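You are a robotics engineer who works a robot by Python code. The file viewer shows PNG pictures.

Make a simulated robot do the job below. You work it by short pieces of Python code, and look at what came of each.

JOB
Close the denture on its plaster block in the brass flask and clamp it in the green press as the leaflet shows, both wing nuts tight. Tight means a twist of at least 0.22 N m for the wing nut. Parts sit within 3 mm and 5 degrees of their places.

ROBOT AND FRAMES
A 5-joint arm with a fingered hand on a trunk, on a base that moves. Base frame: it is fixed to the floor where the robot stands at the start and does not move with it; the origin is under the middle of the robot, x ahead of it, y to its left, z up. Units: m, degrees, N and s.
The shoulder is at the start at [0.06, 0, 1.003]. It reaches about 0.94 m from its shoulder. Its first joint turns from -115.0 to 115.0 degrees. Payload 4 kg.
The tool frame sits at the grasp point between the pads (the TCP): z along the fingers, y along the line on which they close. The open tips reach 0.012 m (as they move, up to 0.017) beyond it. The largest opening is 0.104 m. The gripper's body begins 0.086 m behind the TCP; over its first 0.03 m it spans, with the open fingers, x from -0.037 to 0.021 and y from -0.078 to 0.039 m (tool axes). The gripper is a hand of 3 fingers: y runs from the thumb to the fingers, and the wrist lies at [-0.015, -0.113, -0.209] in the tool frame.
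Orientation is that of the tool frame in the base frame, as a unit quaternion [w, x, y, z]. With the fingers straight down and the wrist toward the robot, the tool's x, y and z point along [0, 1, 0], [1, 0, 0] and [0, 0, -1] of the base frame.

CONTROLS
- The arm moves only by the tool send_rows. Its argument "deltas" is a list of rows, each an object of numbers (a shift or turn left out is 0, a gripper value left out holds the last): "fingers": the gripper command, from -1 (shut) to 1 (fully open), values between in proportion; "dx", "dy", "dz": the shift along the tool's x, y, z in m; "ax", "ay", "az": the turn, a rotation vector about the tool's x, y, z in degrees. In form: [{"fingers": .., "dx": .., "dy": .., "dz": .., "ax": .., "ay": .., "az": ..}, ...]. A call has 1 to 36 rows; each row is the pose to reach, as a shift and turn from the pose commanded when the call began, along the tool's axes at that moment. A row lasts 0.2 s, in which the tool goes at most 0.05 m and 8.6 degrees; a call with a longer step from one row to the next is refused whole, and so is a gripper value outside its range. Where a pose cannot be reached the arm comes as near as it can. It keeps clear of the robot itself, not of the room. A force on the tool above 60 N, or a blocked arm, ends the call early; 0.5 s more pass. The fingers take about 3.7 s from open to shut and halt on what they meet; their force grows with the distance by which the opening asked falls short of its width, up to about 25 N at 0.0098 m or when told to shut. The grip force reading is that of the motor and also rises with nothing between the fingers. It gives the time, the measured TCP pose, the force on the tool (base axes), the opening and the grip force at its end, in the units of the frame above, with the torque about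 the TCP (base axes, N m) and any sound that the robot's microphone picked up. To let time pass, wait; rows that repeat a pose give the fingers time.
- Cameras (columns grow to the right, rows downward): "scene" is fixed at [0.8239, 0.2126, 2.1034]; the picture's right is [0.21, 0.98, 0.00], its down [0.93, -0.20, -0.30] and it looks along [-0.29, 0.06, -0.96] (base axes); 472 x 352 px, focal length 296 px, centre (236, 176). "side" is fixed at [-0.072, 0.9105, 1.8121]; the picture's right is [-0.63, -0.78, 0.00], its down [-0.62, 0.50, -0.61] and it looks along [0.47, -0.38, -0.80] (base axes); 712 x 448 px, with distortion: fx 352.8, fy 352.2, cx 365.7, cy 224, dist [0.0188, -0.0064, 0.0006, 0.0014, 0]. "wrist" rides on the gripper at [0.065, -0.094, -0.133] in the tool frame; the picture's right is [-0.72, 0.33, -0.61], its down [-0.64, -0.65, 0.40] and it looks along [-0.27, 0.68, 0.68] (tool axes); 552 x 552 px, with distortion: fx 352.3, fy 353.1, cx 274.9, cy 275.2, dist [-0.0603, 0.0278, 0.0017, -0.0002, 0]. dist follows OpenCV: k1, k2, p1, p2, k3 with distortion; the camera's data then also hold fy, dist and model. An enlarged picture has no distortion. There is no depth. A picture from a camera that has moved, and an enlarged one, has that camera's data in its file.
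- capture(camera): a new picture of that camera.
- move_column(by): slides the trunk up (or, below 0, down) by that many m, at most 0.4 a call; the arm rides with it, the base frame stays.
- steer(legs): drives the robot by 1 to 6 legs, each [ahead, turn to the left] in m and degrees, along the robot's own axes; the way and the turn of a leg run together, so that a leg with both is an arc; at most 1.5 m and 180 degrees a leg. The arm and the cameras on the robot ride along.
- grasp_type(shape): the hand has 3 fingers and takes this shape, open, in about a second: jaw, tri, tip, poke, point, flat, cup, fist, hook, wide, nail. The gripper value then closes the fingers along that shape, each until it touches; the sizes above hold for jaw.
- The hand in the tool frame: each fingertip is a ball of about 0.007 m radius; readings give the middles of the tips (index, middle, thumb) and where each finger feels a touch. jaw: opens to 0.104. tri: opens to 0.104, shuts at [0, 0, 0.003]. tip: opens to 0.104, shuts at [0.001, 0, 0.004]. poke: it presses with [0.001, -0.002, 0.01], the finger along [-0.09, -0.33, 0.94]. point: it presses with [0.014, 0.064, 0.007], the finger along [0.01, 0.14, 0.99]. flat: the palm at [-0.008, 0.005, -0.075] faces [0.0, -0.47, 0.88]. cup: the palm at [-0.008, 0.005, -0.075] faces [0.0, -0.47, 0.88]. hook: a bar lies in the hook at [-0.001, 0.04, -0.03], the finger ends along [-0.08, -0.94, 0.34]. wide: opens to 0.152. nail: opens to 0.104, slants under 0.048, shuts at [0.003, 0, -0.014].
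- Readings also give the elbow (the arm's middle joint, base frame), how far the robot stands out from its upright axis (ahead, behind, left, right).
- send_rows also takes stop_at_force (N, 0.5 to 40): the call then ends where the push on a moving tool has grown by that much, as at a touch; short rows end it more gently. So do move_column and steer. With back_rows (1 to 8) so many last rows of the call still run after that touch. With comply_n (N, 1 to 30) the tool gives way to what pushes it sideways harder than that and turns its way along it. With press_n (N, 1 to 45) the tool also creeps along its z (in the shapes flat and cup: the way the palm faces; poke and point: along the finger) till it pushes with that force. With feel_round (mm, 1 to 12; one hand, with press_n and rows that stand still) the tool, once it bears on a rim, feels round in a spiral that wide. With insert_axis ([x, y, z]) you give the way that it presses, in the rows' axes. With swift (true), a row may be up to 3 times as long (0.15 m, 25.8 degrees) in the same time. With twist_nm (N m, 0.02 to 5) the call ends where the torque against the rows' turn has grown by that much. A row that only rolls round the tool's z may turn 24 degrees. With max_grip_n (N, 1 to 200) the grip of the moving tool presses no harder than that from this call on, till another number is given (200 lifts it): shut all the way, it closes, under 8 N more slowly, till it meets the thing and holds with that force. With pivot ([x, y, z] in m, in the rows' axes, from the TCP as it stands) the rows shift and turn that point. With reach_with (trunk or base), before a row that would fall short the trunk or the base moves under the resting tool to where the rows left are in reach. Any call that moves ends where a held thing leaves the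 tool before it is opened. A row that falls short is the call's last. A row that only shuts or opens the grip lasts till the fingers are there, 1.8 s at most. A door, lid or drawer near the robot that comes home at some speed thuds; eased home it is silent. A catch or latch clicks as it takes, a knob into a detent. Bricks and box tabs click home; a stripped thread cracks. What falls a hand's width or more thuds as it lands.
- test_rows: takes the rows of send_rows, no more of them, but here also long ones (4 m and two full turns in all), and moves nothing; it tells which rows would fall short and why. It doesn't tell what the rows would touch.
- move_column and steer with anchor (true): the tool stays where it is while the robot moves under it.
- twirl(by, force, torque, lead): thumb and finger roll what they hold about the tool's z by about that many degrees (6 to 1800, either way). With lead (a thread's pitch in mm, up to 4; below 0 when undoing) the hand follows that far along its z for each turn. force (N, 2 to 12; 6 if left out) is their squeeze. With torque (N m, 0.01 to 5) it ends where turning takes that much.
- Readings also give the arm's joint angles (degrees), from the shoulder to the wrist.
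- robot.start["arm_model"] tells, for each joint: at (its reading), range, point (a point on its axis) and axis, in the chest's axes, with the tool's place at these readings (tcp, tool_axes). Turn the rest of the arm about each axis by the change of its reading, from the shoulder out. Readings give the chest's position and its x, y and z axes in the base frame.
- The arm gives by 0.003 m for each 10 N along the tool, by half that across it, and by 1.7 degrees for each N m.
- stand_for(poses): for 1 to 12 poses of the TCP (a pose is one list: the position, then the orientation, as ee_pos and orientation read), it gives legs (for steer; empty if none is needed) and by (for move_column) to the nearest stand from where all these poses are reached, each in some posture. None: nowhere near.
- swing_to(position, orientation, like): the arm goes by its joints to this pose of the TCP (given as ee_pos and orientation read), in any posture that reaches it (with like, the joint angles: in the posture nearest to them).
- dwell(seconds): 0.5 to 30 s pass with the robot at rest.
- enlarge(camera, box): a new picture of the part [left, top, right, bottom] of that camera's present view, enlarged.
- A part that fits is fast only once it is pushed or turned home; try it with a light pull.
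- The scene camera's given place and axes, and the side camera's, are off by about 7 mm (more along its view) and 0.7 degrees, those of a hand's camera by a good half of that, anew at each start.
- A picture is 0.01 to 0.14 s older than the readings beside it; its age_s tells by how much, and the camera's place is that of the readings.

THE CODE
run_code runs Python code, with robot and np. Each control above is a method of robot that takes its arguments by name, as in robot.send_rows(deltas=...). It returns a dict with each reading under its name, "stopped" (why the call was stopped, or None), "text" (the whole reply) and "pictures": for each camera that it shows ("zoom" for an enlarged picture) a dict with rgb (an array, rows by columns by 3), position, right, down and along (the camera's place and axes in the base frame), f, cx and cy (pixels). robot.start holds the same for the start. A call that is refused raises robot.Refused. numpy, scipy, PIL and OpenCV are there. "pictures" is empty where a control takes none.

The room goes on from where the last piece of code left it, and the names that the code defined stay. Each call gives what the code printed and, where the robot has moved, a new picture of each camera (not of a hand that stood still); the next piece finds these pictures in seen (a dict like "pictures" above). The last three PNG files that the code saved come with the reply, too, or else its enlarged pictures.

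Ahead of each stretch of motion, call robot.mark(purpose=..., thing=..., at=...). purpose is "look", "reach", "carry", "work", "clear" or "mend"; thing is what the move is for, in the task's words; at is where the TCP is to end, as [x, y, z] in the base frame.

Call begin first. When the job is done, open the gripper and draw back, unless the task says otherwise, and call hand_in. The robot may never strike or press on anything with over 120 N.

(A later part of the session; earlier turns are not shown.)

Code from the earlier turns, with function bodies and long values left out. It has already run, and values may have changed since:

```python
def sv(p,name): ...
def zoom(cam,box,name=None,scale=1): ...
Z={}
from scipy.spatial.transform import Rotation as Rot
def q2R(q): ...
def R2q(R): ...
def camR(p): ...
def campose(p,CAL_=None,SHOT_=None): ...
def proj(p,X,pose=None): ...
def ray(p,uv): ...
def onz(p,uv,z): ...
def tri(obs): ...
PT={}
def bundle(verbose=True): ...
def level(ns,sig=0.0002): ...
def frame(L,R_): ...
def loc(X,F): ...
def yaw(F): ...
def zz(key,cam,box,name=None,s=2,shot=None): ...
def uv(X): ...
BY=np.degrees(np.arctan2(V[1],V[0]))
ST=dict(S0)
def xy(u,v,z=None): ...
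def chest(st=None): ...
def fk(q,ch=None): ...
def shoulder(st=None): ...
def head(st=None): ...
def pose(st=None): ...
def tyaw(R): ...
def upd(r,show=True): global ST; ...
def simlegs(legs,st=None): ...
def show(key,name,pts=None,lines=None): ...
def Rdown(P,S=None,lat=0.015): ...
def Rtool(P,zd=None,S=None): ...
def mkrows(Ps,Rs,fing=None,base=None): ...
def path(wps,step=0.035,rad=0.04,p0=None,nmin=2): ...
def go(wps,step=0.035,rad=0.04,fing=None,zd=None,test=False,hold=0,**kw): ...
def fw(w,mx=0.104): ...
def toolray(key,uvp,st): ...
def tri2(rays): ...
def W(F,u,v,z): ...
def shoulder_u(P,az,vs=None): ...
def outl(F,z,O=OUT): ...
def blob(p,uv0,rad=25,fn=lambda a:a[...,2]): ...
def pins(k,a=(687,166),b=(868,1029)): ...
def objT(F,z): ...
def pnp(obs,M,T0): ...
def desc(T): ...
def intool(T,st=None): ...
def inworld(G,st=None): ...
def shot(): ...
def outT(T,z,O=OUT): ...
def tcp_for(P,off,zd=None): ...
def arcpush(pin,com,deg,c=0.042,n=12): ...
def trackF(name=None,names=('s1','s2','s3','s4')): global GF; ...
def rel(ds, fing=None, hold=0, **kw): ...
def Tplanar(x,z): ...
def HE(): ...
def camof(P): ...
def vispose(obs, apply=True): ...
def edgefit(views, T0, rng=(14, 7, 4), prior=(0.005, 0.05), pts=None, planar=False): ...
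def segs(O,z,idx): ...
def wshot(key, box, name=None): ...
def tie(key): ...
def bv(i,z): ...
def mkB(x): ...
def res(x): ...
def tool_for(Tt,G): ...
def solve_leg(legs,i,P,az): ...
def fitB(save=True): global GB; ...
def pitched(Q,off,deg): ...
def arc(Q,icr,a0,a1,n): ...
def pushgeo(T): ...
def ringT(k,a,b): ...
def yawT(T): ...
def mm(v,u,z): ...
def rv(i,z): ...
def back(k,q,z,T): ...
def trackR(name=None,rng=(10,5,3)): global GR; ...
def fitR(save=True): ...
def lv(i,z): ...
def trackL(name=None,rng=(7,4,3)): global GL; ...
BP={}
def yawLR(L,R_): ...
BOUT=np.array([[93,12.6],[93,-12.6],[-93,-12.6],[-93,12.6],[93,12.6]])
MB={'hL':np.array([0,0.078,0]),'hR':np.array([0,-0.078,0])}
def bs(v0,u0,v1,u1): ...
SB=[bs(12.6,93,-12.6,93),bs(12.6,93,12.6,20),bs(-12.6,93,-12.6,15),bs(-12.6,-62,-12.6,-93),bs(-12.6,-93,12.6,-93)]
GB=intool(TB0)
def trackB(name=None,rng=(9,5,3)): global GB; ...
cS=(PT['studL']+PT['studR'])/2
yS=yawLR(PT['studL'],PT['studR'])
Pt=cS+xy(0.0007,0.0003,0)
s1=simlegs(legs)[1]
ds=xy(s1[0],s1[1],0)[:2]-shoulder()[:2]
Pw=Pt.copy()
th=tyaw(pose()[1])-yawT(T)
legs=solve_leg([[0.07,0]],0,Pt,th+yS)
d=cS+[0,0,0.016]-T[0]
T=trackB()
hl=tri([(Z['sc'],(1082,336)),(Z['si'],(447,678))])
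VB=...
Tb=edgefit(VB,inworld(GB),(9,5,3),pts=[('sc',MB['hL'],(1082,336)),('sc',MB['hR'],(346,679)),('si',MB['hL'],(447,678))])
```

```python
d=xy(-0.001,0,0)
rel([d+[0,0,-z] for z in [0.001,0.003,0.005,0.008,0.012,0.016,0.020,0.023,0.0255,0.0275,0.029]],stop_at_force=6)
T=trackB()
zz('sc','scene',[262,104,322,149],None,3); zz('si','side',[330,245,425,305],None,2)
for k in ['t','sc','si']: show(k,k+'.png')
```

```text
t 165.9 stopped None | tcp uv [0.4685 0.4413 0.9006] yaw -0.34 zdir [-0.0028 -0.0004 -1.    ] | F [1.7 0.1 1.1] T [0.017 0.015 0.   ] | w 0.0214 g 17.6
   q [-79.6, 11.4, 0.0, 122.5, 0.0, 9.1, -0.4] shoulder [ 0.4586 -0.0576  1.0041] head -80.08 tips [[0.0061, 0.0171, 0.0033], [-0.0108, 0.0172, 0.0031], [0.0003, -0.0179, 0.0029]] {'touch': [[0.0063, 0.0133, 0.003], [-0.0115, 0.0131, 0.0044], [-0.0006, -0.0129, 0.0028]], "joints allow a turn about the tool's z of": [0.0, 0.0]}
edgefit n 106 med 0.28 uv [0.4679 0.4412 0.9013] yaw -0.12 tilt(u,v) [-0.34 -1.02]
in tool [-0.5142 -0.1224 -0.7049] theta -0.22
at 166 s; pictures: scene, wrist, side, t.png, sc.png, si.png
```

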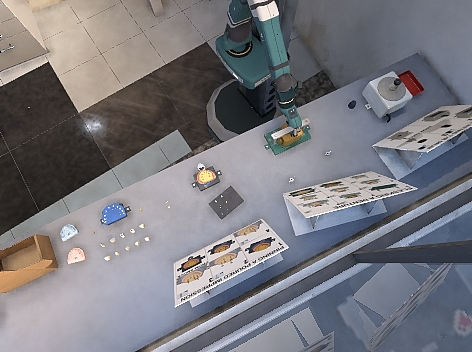

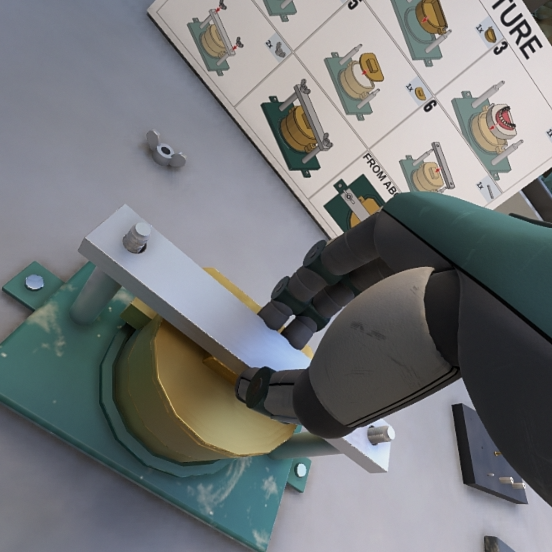

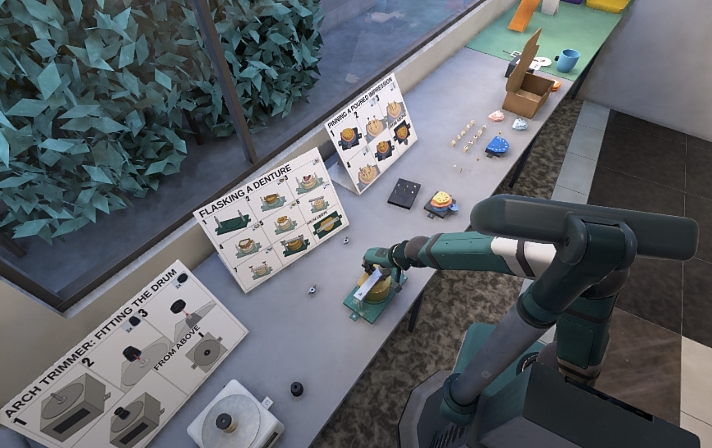

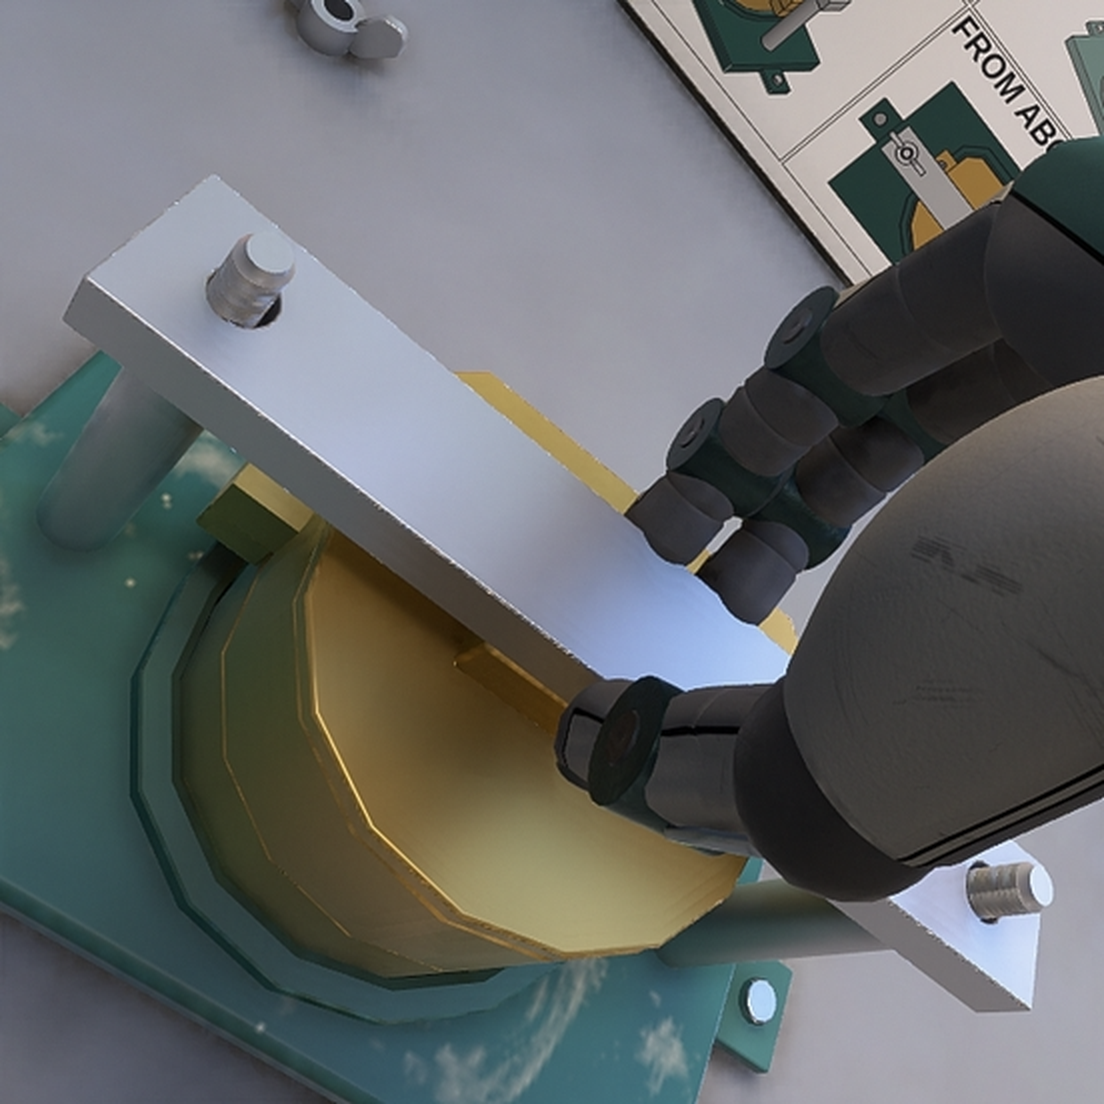

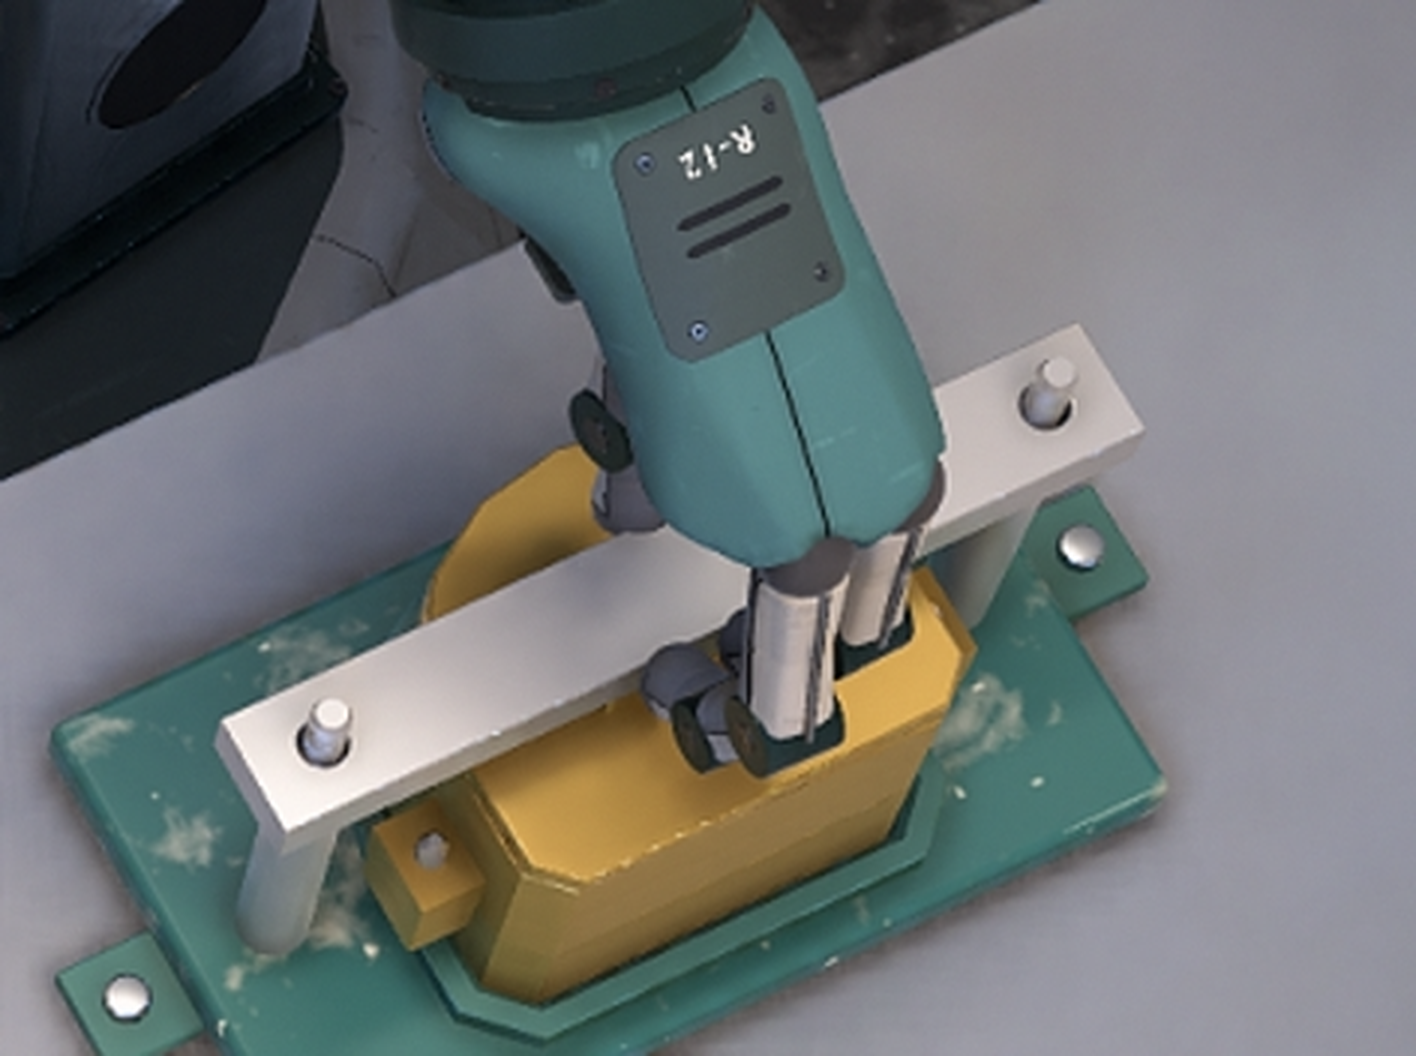

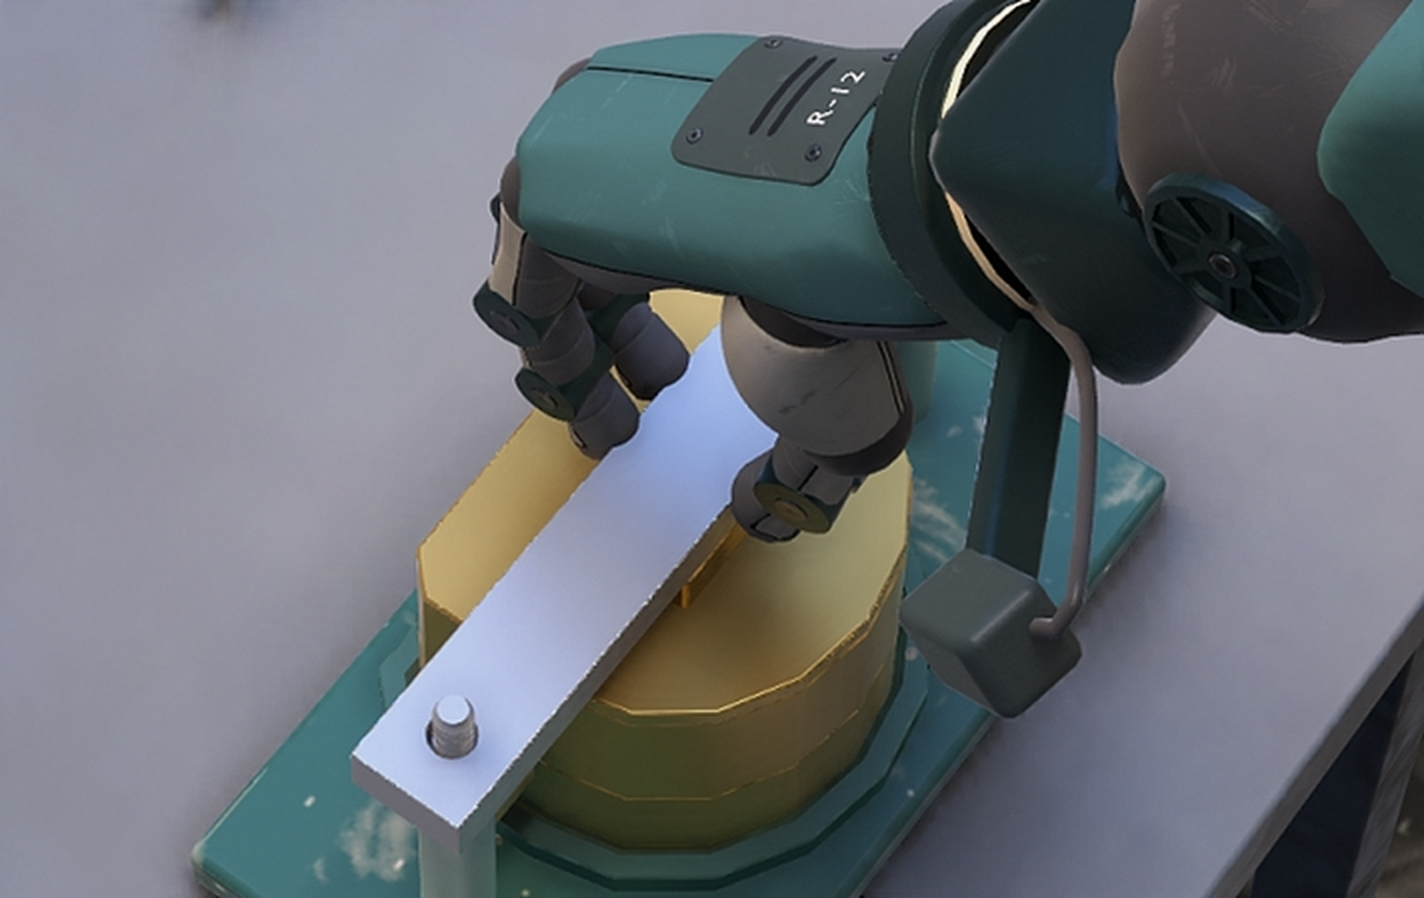

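```python
zz('lf','wrist',[160,0,340,180],'lf.png',2); wshot('th',[110,210,165,265],'th.png'); wshot('th2',[355,410,405,460],'th2.png')
```

```text
at 166 s; pictures: lf.png, th.png, th2.png
```

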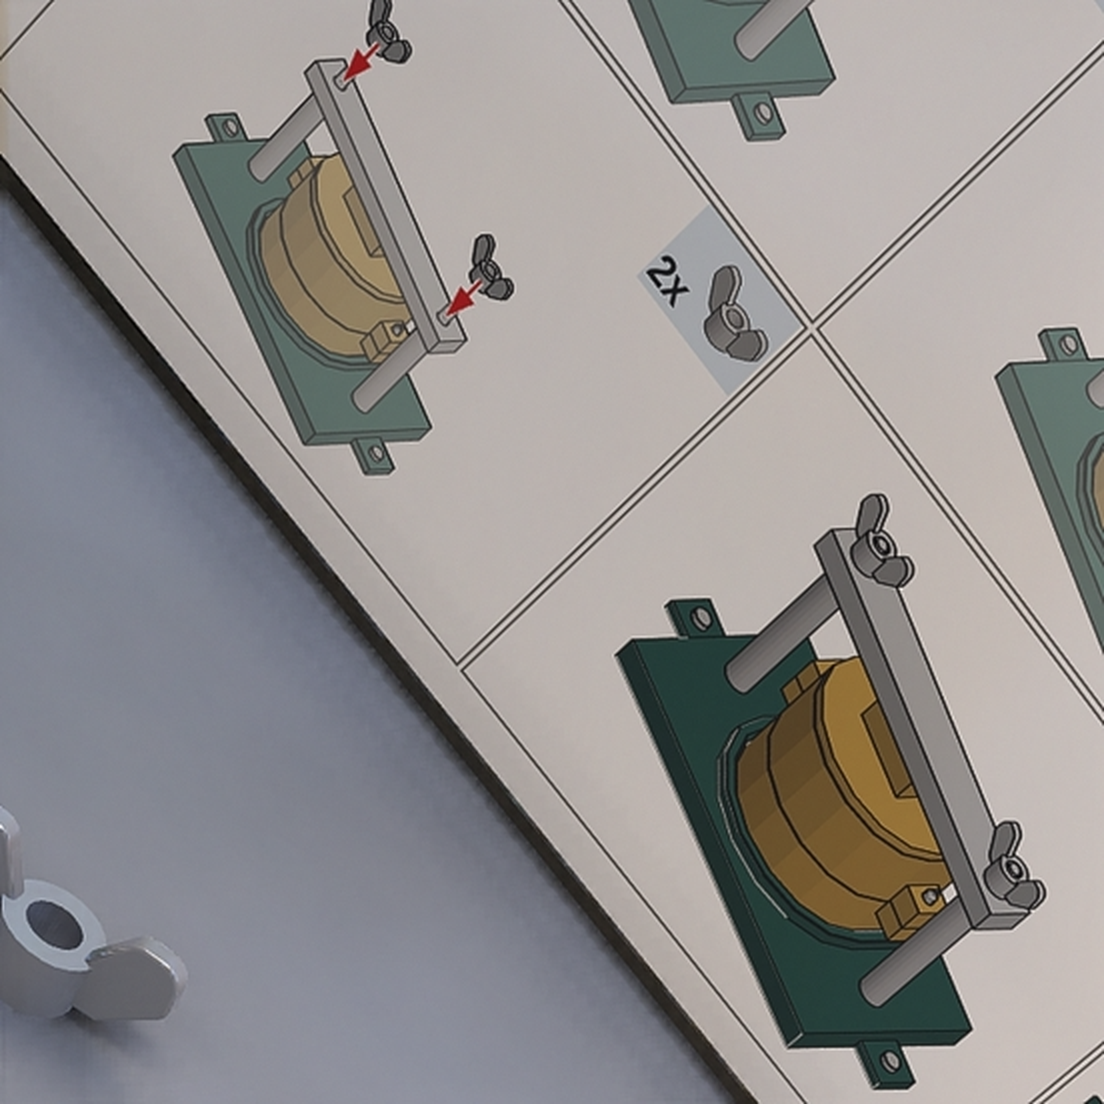

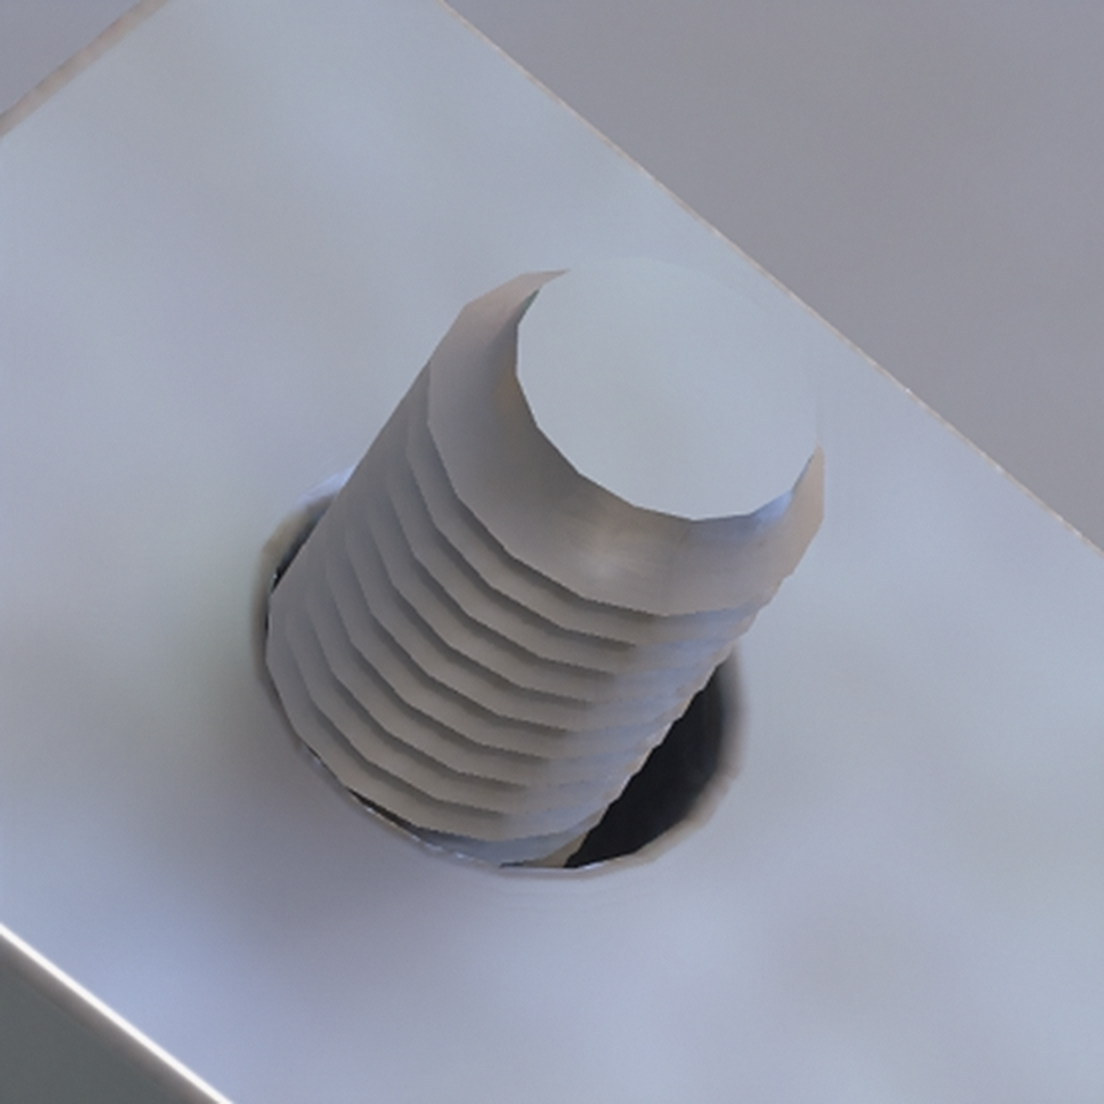

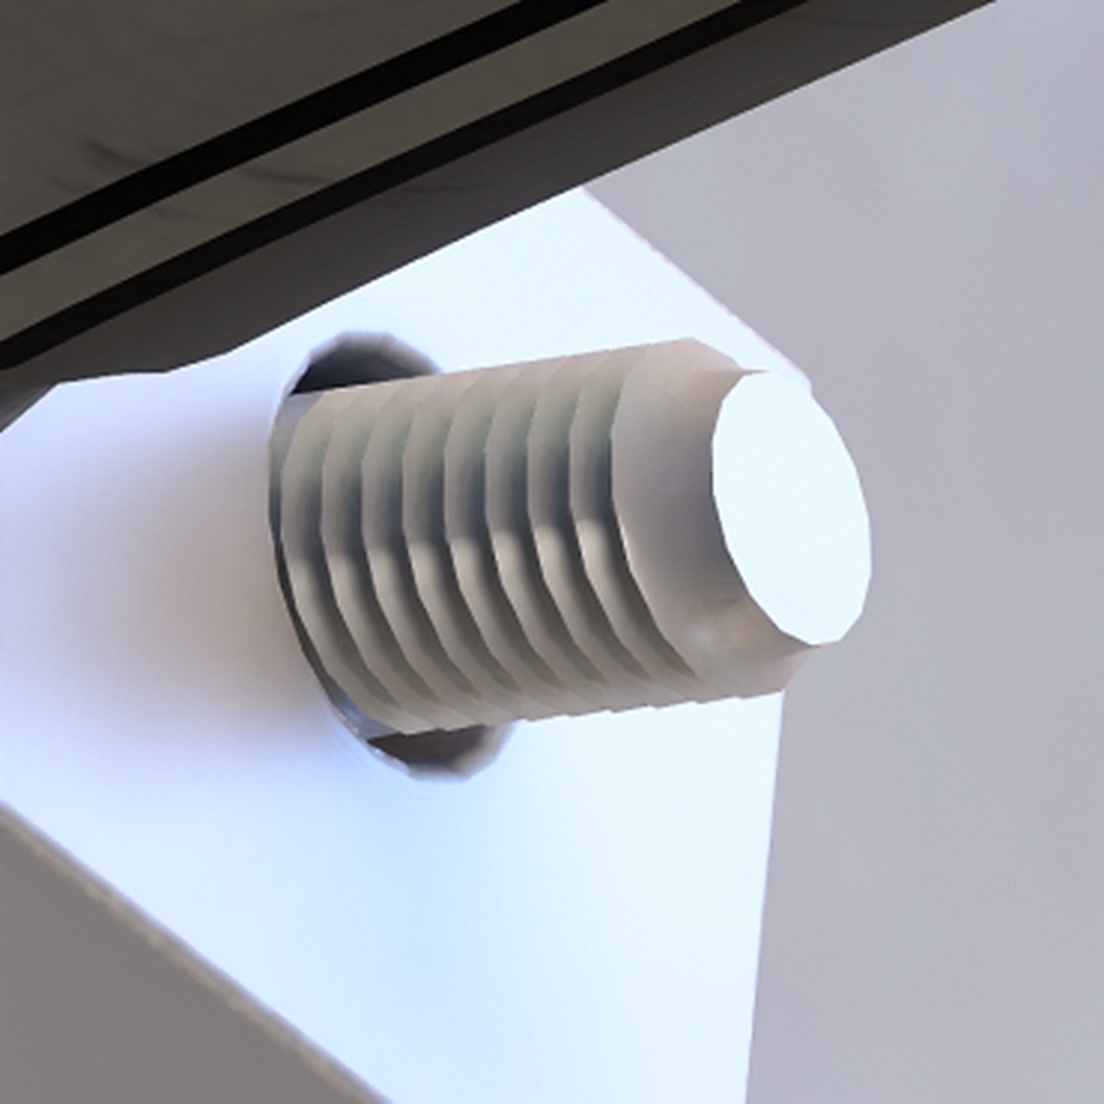

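```python
p,R=pose()
robot.mark(purpose='clear',thing='clamp bar',at=(p+[0,0,0.035]).tolist())
upd(robot.send_rows(deltas=[{'fingers':fw(0.034,0.152)}]+[{'fingers':fw(0.07,0.152),'dz':-z} for z in (0.006,0.016,0.028,0.038)]))
PT['nutR']=BP['nR']
Pn=PT['nutL'].copy(); Pn[2]=0.8125
robot.mark(purpose='reach',thing='left wing nut',at=Pn.tolist())
upd(robot.grasp_type(shape='tip'))
go([xy(0.56,0.56,0.93),Pn+[0,0,0.032]],step=0.022,rad=0.05,fing=fw(0.029))
wshot('t',[160,260,360,460]); show('t','t.png',{'n':PT['nutL']})
zz('sc','scene',[262,104,322,149],'sc.png',3)
```

```text
t 168.8 stopped None | tcp uv [0.4688 0.4408 0.9359] yaw -0.25 zdir [-0.0028 -0.0004 -1.    ] | F [-0.4  0.2 -1.4] T [-0.007 -0.012 -0.02 ] | w 0.0688 g 0.1
   q [-79.7, 7.7, 0.0, 120.3, 0.0, 15.0, -0.3] shoulder [ 0.4585 -0.0575  1.004 ] head -80.08 tips [[0.0053, 0.042, 0.0037], [-0.0112, 0.0417, 0.0037], [-0.0003, -0.0429, 0.003]] {"joints allow a turn about the tool's z of": [0.0, 0.0]}
t 169.8 stopped None | tcp uv [0.4689 0.4405 0.9362] yaw -0.25 zdir [-0.0028 -0.0004 -1.    ] | F [-0.9 -0.6 -0.6] T [ 0.    0.   -0.03] | w 0.0984 g 0.0
   q [-79.7, 7.7, 0.0, 120.3, 0.0, 15.0, -0.3] shoulder [ 0.4585 -0.0576  1.004 ] head -80.08 tips [[0.0006, 0.058, 0.0022], [-0.0089, -0.0039, -0.0435], [0.0, -0.0592, 0.0019]] {}
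t 172.8 stopped None | tcp uv [0.5913 0.5987 0.845 ] yaw 10.10 zdir [ 0.  0. -1.] | F [-0.4  0.5 -0.2] T [ 0.002 -0.01   0.02 ] | w 0.0264 g 0.0
   q [-90.3, 40.8, 0.0, 85.8, 0.0, 16.4, 0.0] shoulder [ 0.4585 -0.0576  1.004 ] head -80.08 tips [[-0.0004, 0.0206, 0.0046], [-0.0092, -0.0044, -0.0468], [-0.0001, -0.0225, 0.0028]] {"joints allow a turn about the tool's z of": [0.0, 0.0]}
n [397. 583.];
at 173 s; pictures: scene, wrist, side, t.png, sc.png
```

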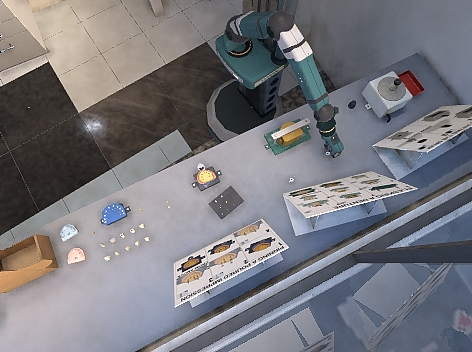

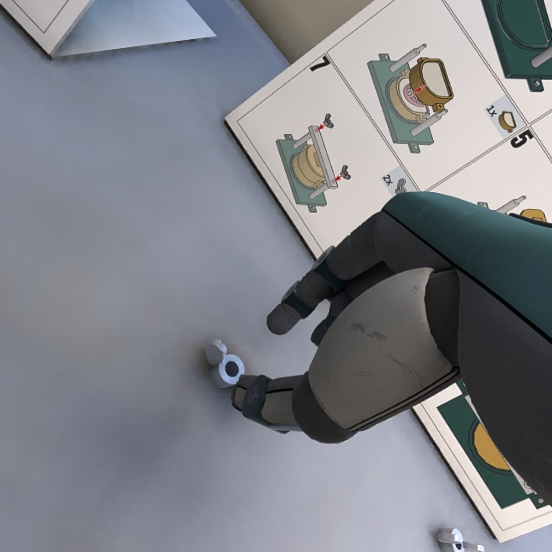

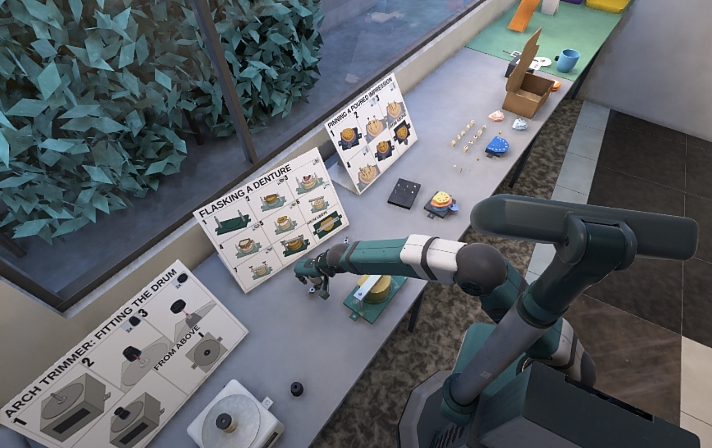

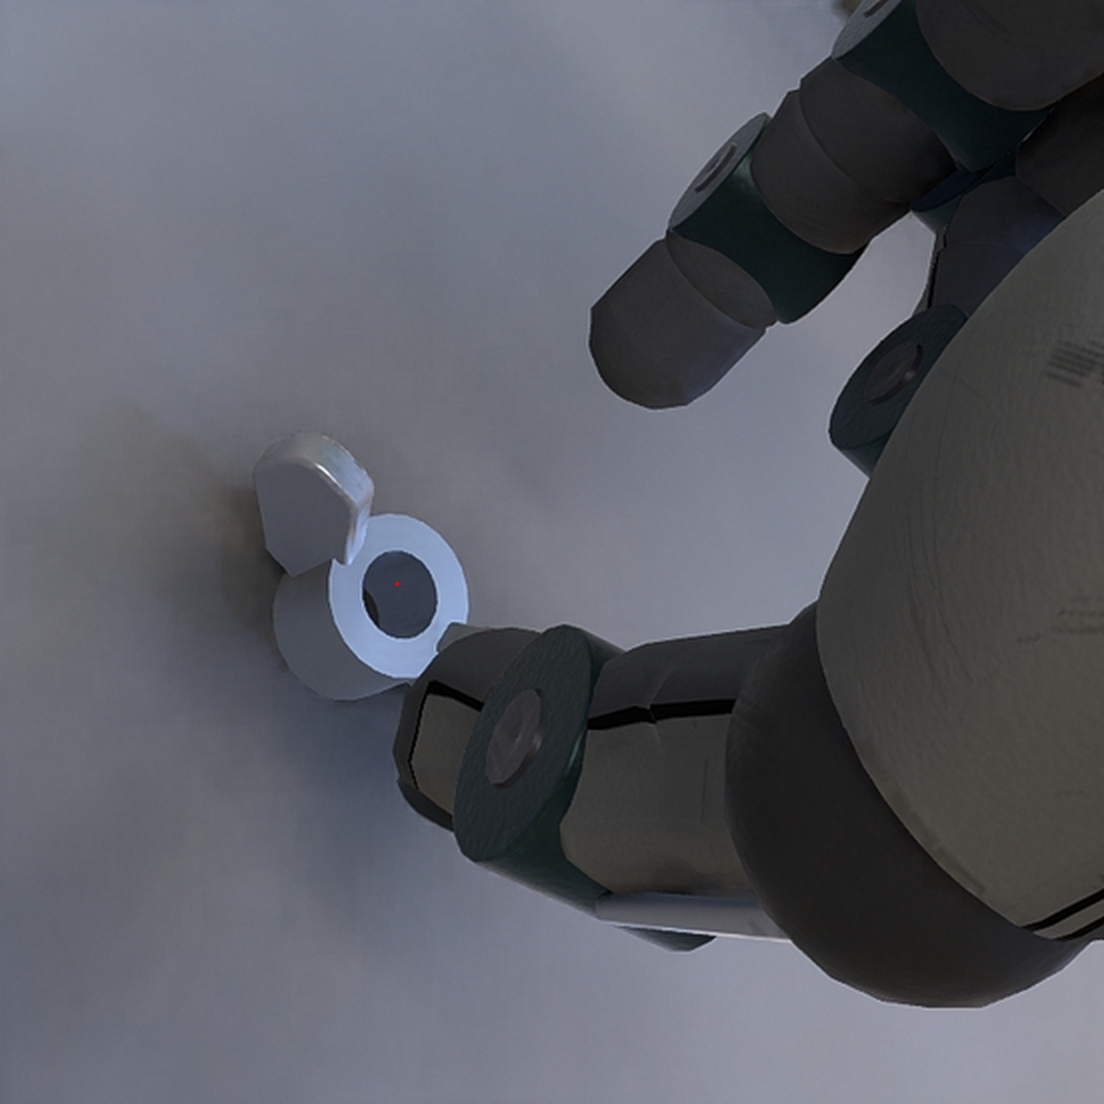

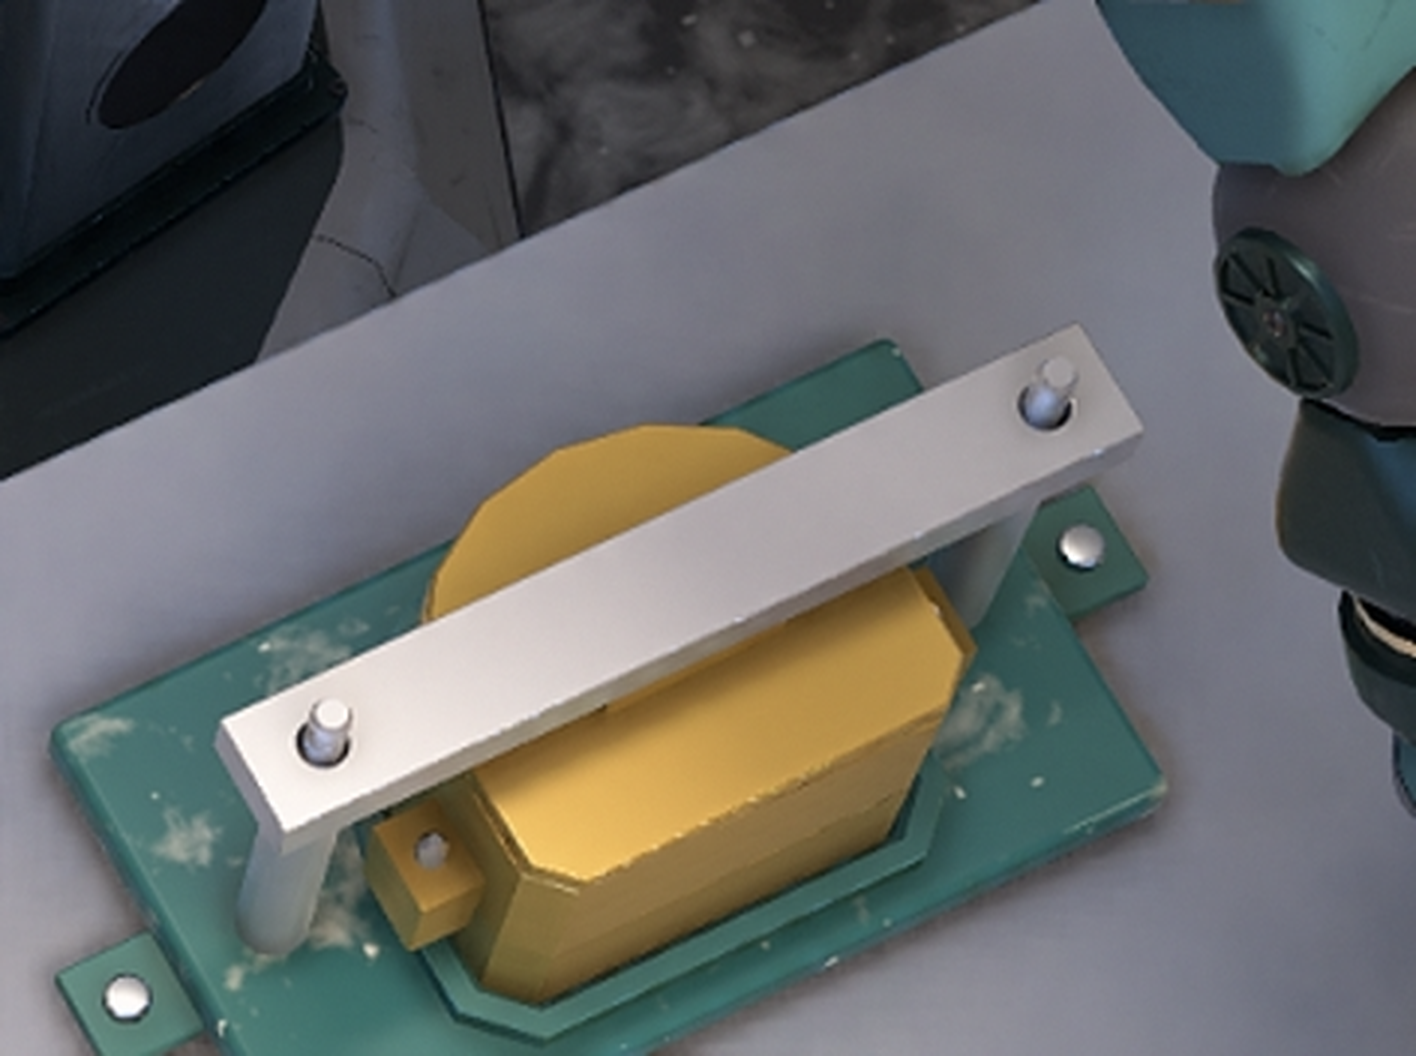

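```python
Xn=onz(Z['t'],(400,594),0.8120); print(uv(Xn),uv(PT['nutL']))
def zdp(P,deg): R=Rdown(P); a=np.radians(deg); return R[:,2]*np.cos(a)+R[:,1]*np.sin(a)
Xn=(2*Xn+PT['nutL'])/3; zd=zdp(Xn,1.5); Xn[2]=0.8087
Pn=tcp_for(Xn,[0,-0.0005,0.0035],zd); print(uv(Pn))
go([Pn+[0,0,0.012],Pn],step=0.008,rad=0.01,zd=zd,stop_at_force=4)
wshot('t',[180,270,340,430]); show('t','t.png',{'n':PT['nutL']})
zz('si','side',[285,265,345,305]); show('si','si.png',{'n':PT['nutL']})
```

```text
[0.591  0.5984 0.812 ] [0.592  0.5988 0.8123]
[0.5914 0.599  0.8122]
t 175.1 stopped stopped in row 6: the force on the tool changed by as much as was asked; the commanded pose now lies on the row's line, as far along as the tool got | tcp uv [0.5921 0.5983 0.8131] yaw 10.09 zdir [ 0.0063  0.0214 -0.9998] | F [ 0.2 -0.1  0.6] T [-0.012  0.007  0.03 ] | w 0.0275 g 0.1
   q [-90.3, 43.3, 0.0, 87.8, 0.0, 10.5, 0.2] shoulder [ 0.4585 -0.0576  1.004 ] head -80.08 tips [[-0.0004, 0.0206, 0.0046], [-0.0092, -0.0044, -0.0468], [-0.0001, -0.0225, 0.0028]] {'touch': [None, None, [0.0037, -0.026, 0.012]], "joints allow a turn about the tool's z of": [0.0, 0.0], 'stopped in row 6': "the force on the tool changed by as much as was asked; the commanded pose now lies on the row's line, as far along as the tool got"}
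n [606. 561.]; 
n [647. 554.];
at 175 s; pictures: scene, wrist, side, t.png, si.png
```

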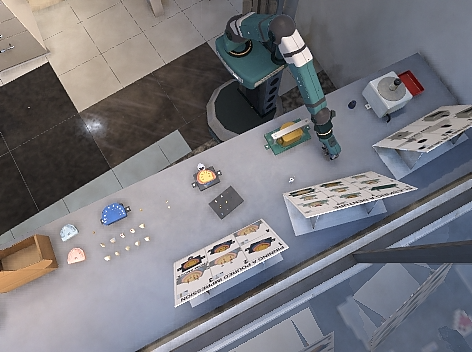

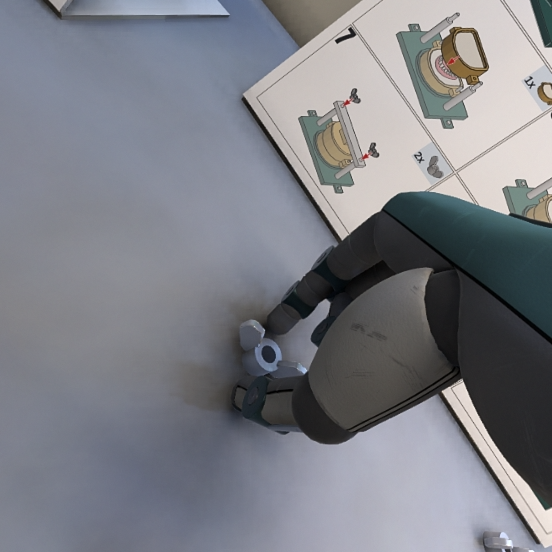

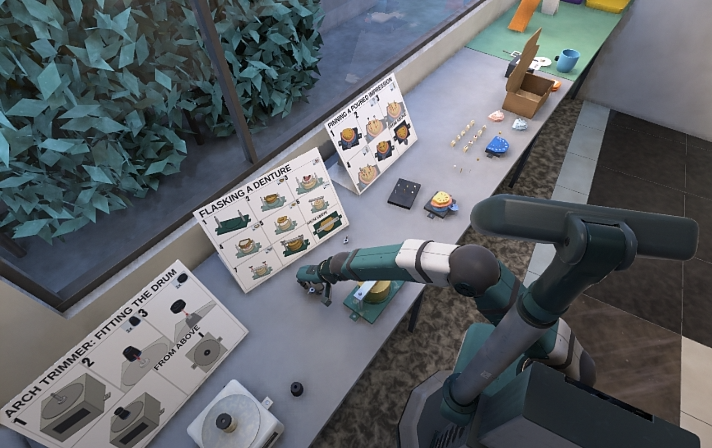

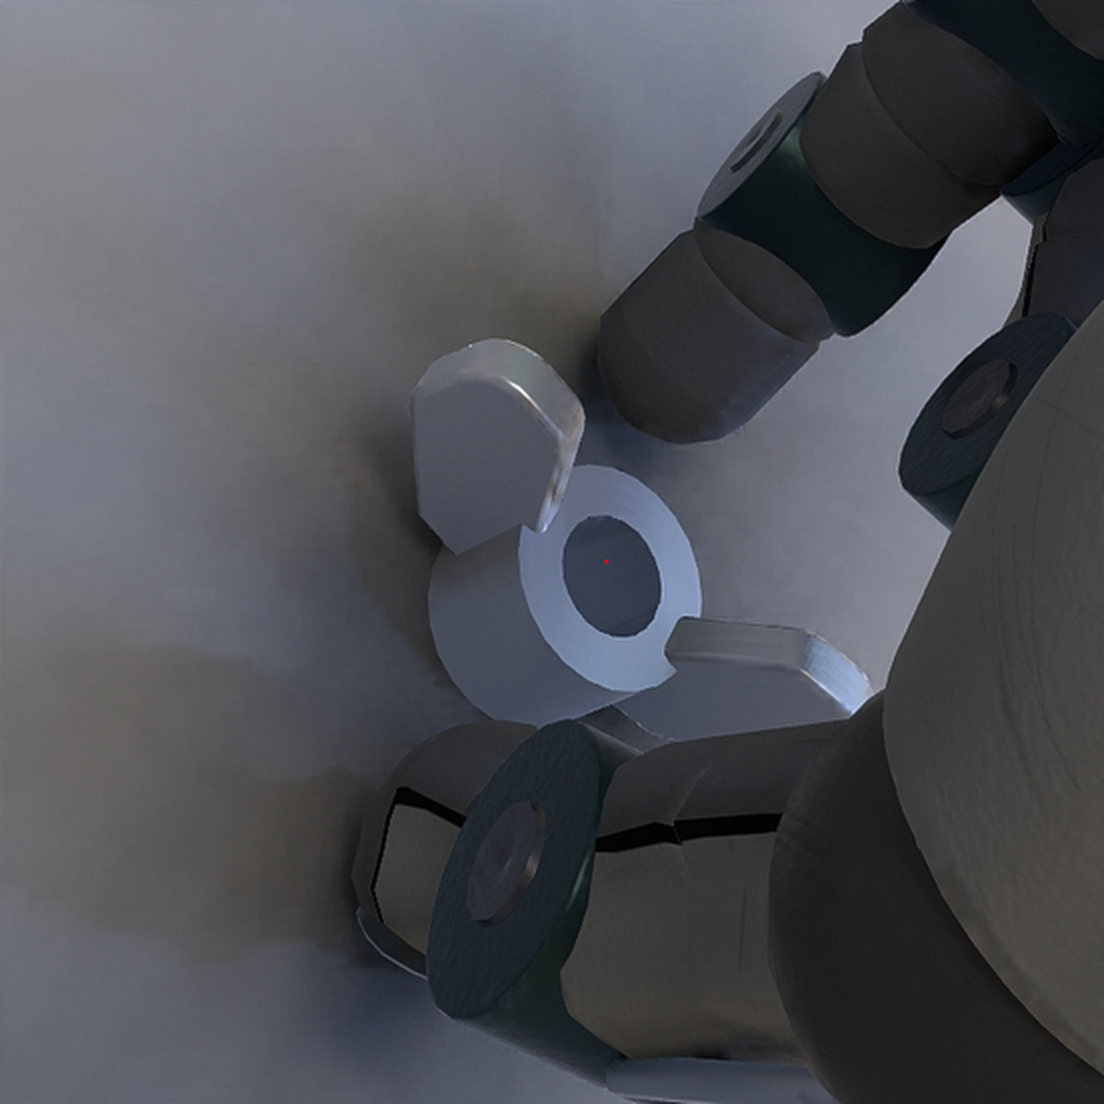

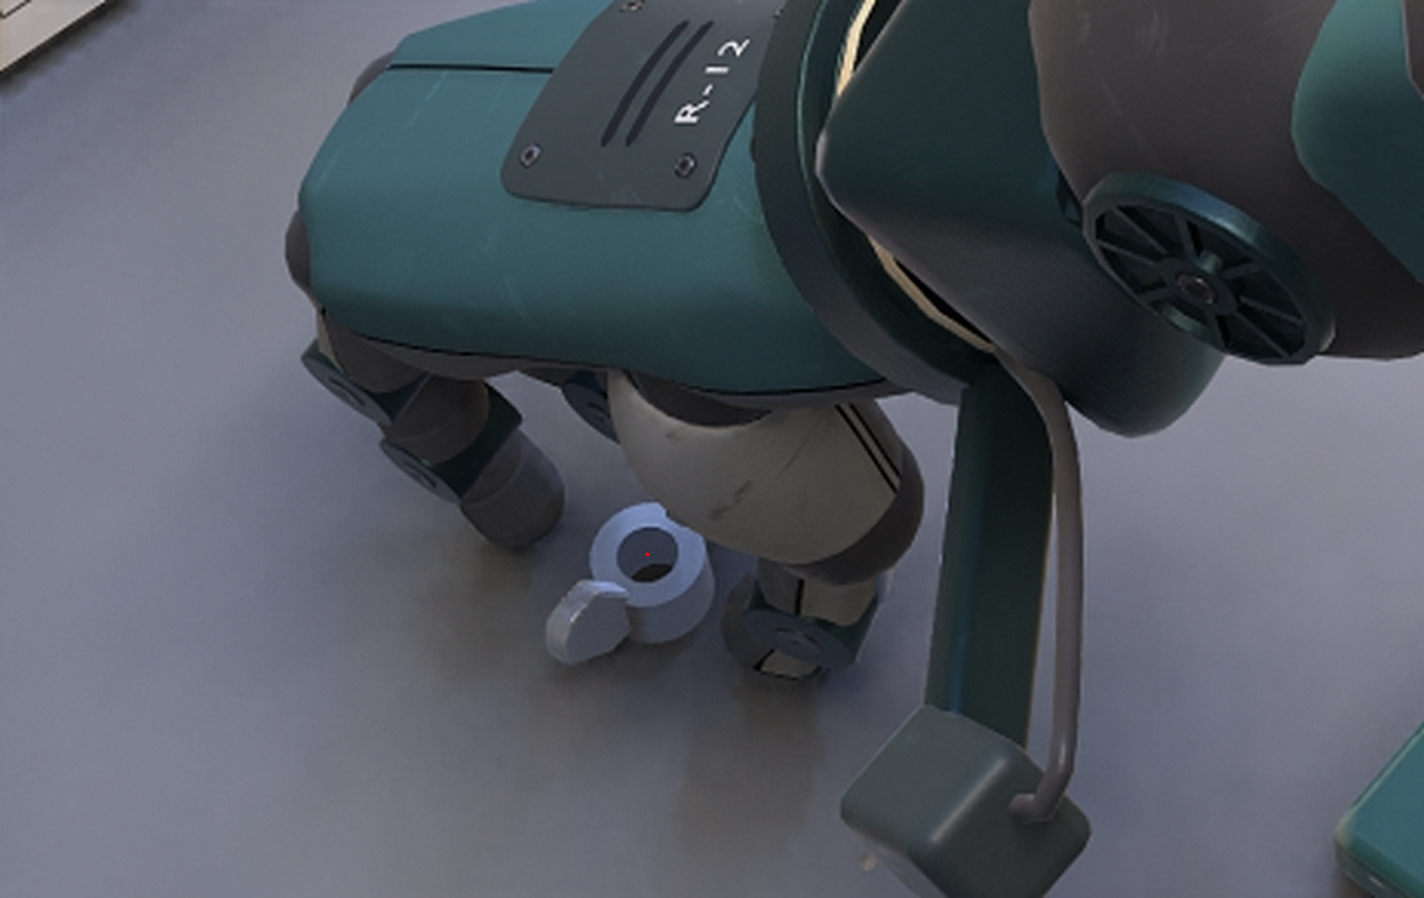

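```python
p,R=pose(); print([proj(Z['t'],p+R@np.array(t))[0].round(0) for t in ST['fingertips']],[proj(Z['si'],p+R@np.array(t))[0].round(0) for t in ST['fingertips']])
print(R.T@(onz(Z['t'],(612,576),0.8120)-p)*1000, R.T@(PT['nutL']-p)*1000)
def circ(r,z,a0=0,a1=360,n=24):
    a=np.radians(np.linspace(a0,a1,n+1)); return np.stack([r*np.cos(a),r*np.sin(a),0*a+z],1)/1000
def csegs(C): return [(C[i],C[i+1]) for i in range(len(C)-1)]
TN=(onz(Z['t'],(612,576),0.8120),Rot.from_rotvec([0,0,np.radians(BY+5.9)]).as_matrix())
W=lambda T,C:T[0]+C@T[1].T
# wing outline from the face toward the camera
def onpl(k,px,T,x):
    t,d=ray(Z[k],px); t=T[1].T@(t-T[0]); d=T[1].T@d; return (t+d*(x-t[0])/d[0])*1000
for px in [(536,530),(560,438),(512,385),(460,375),(413,410),(418,515),(456,555),(668,660),(800,668),(850,712),(618,708)]: print(px,onpl('t',px,TN,-0.002).round(1))
show('t','t.png',None,[W(TN,circ(4.15,0)),W(TN,circ(8,0)),W(TN,circ(8,-11))])
```

```text
[array([667., 367.]), array([1196.,  501.]), array([466., 853.])] [array([529., 506.]), array([678., 356.]), array([788., 631.])]
[-1.2307 -0.0374  1.0964] [-0.2636  0.4433  0.8178]
(536, 530) [-2.   7.   0.7]
(560, 438) [-2.  12.4  9.9]
(512, 385) [-2.  17.4 10.6]
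(460, 375) [-2.  19.8  7.7]
(413, 410) [-2.  19.4  1.5]
(418, 515) [-2.  12.3 -7.2]
(456, 555) [-2.   8.1 -7.7]
(668, 660) [-2.  -6.9 -0.2]
(800, 668) [ -2.  -11.5   9.1]
(850, 712) [ -2.  -16.4   9.3]
(618, 708) [-2.  -9.  -8.5]
at 175 s; pictures: t.png
```

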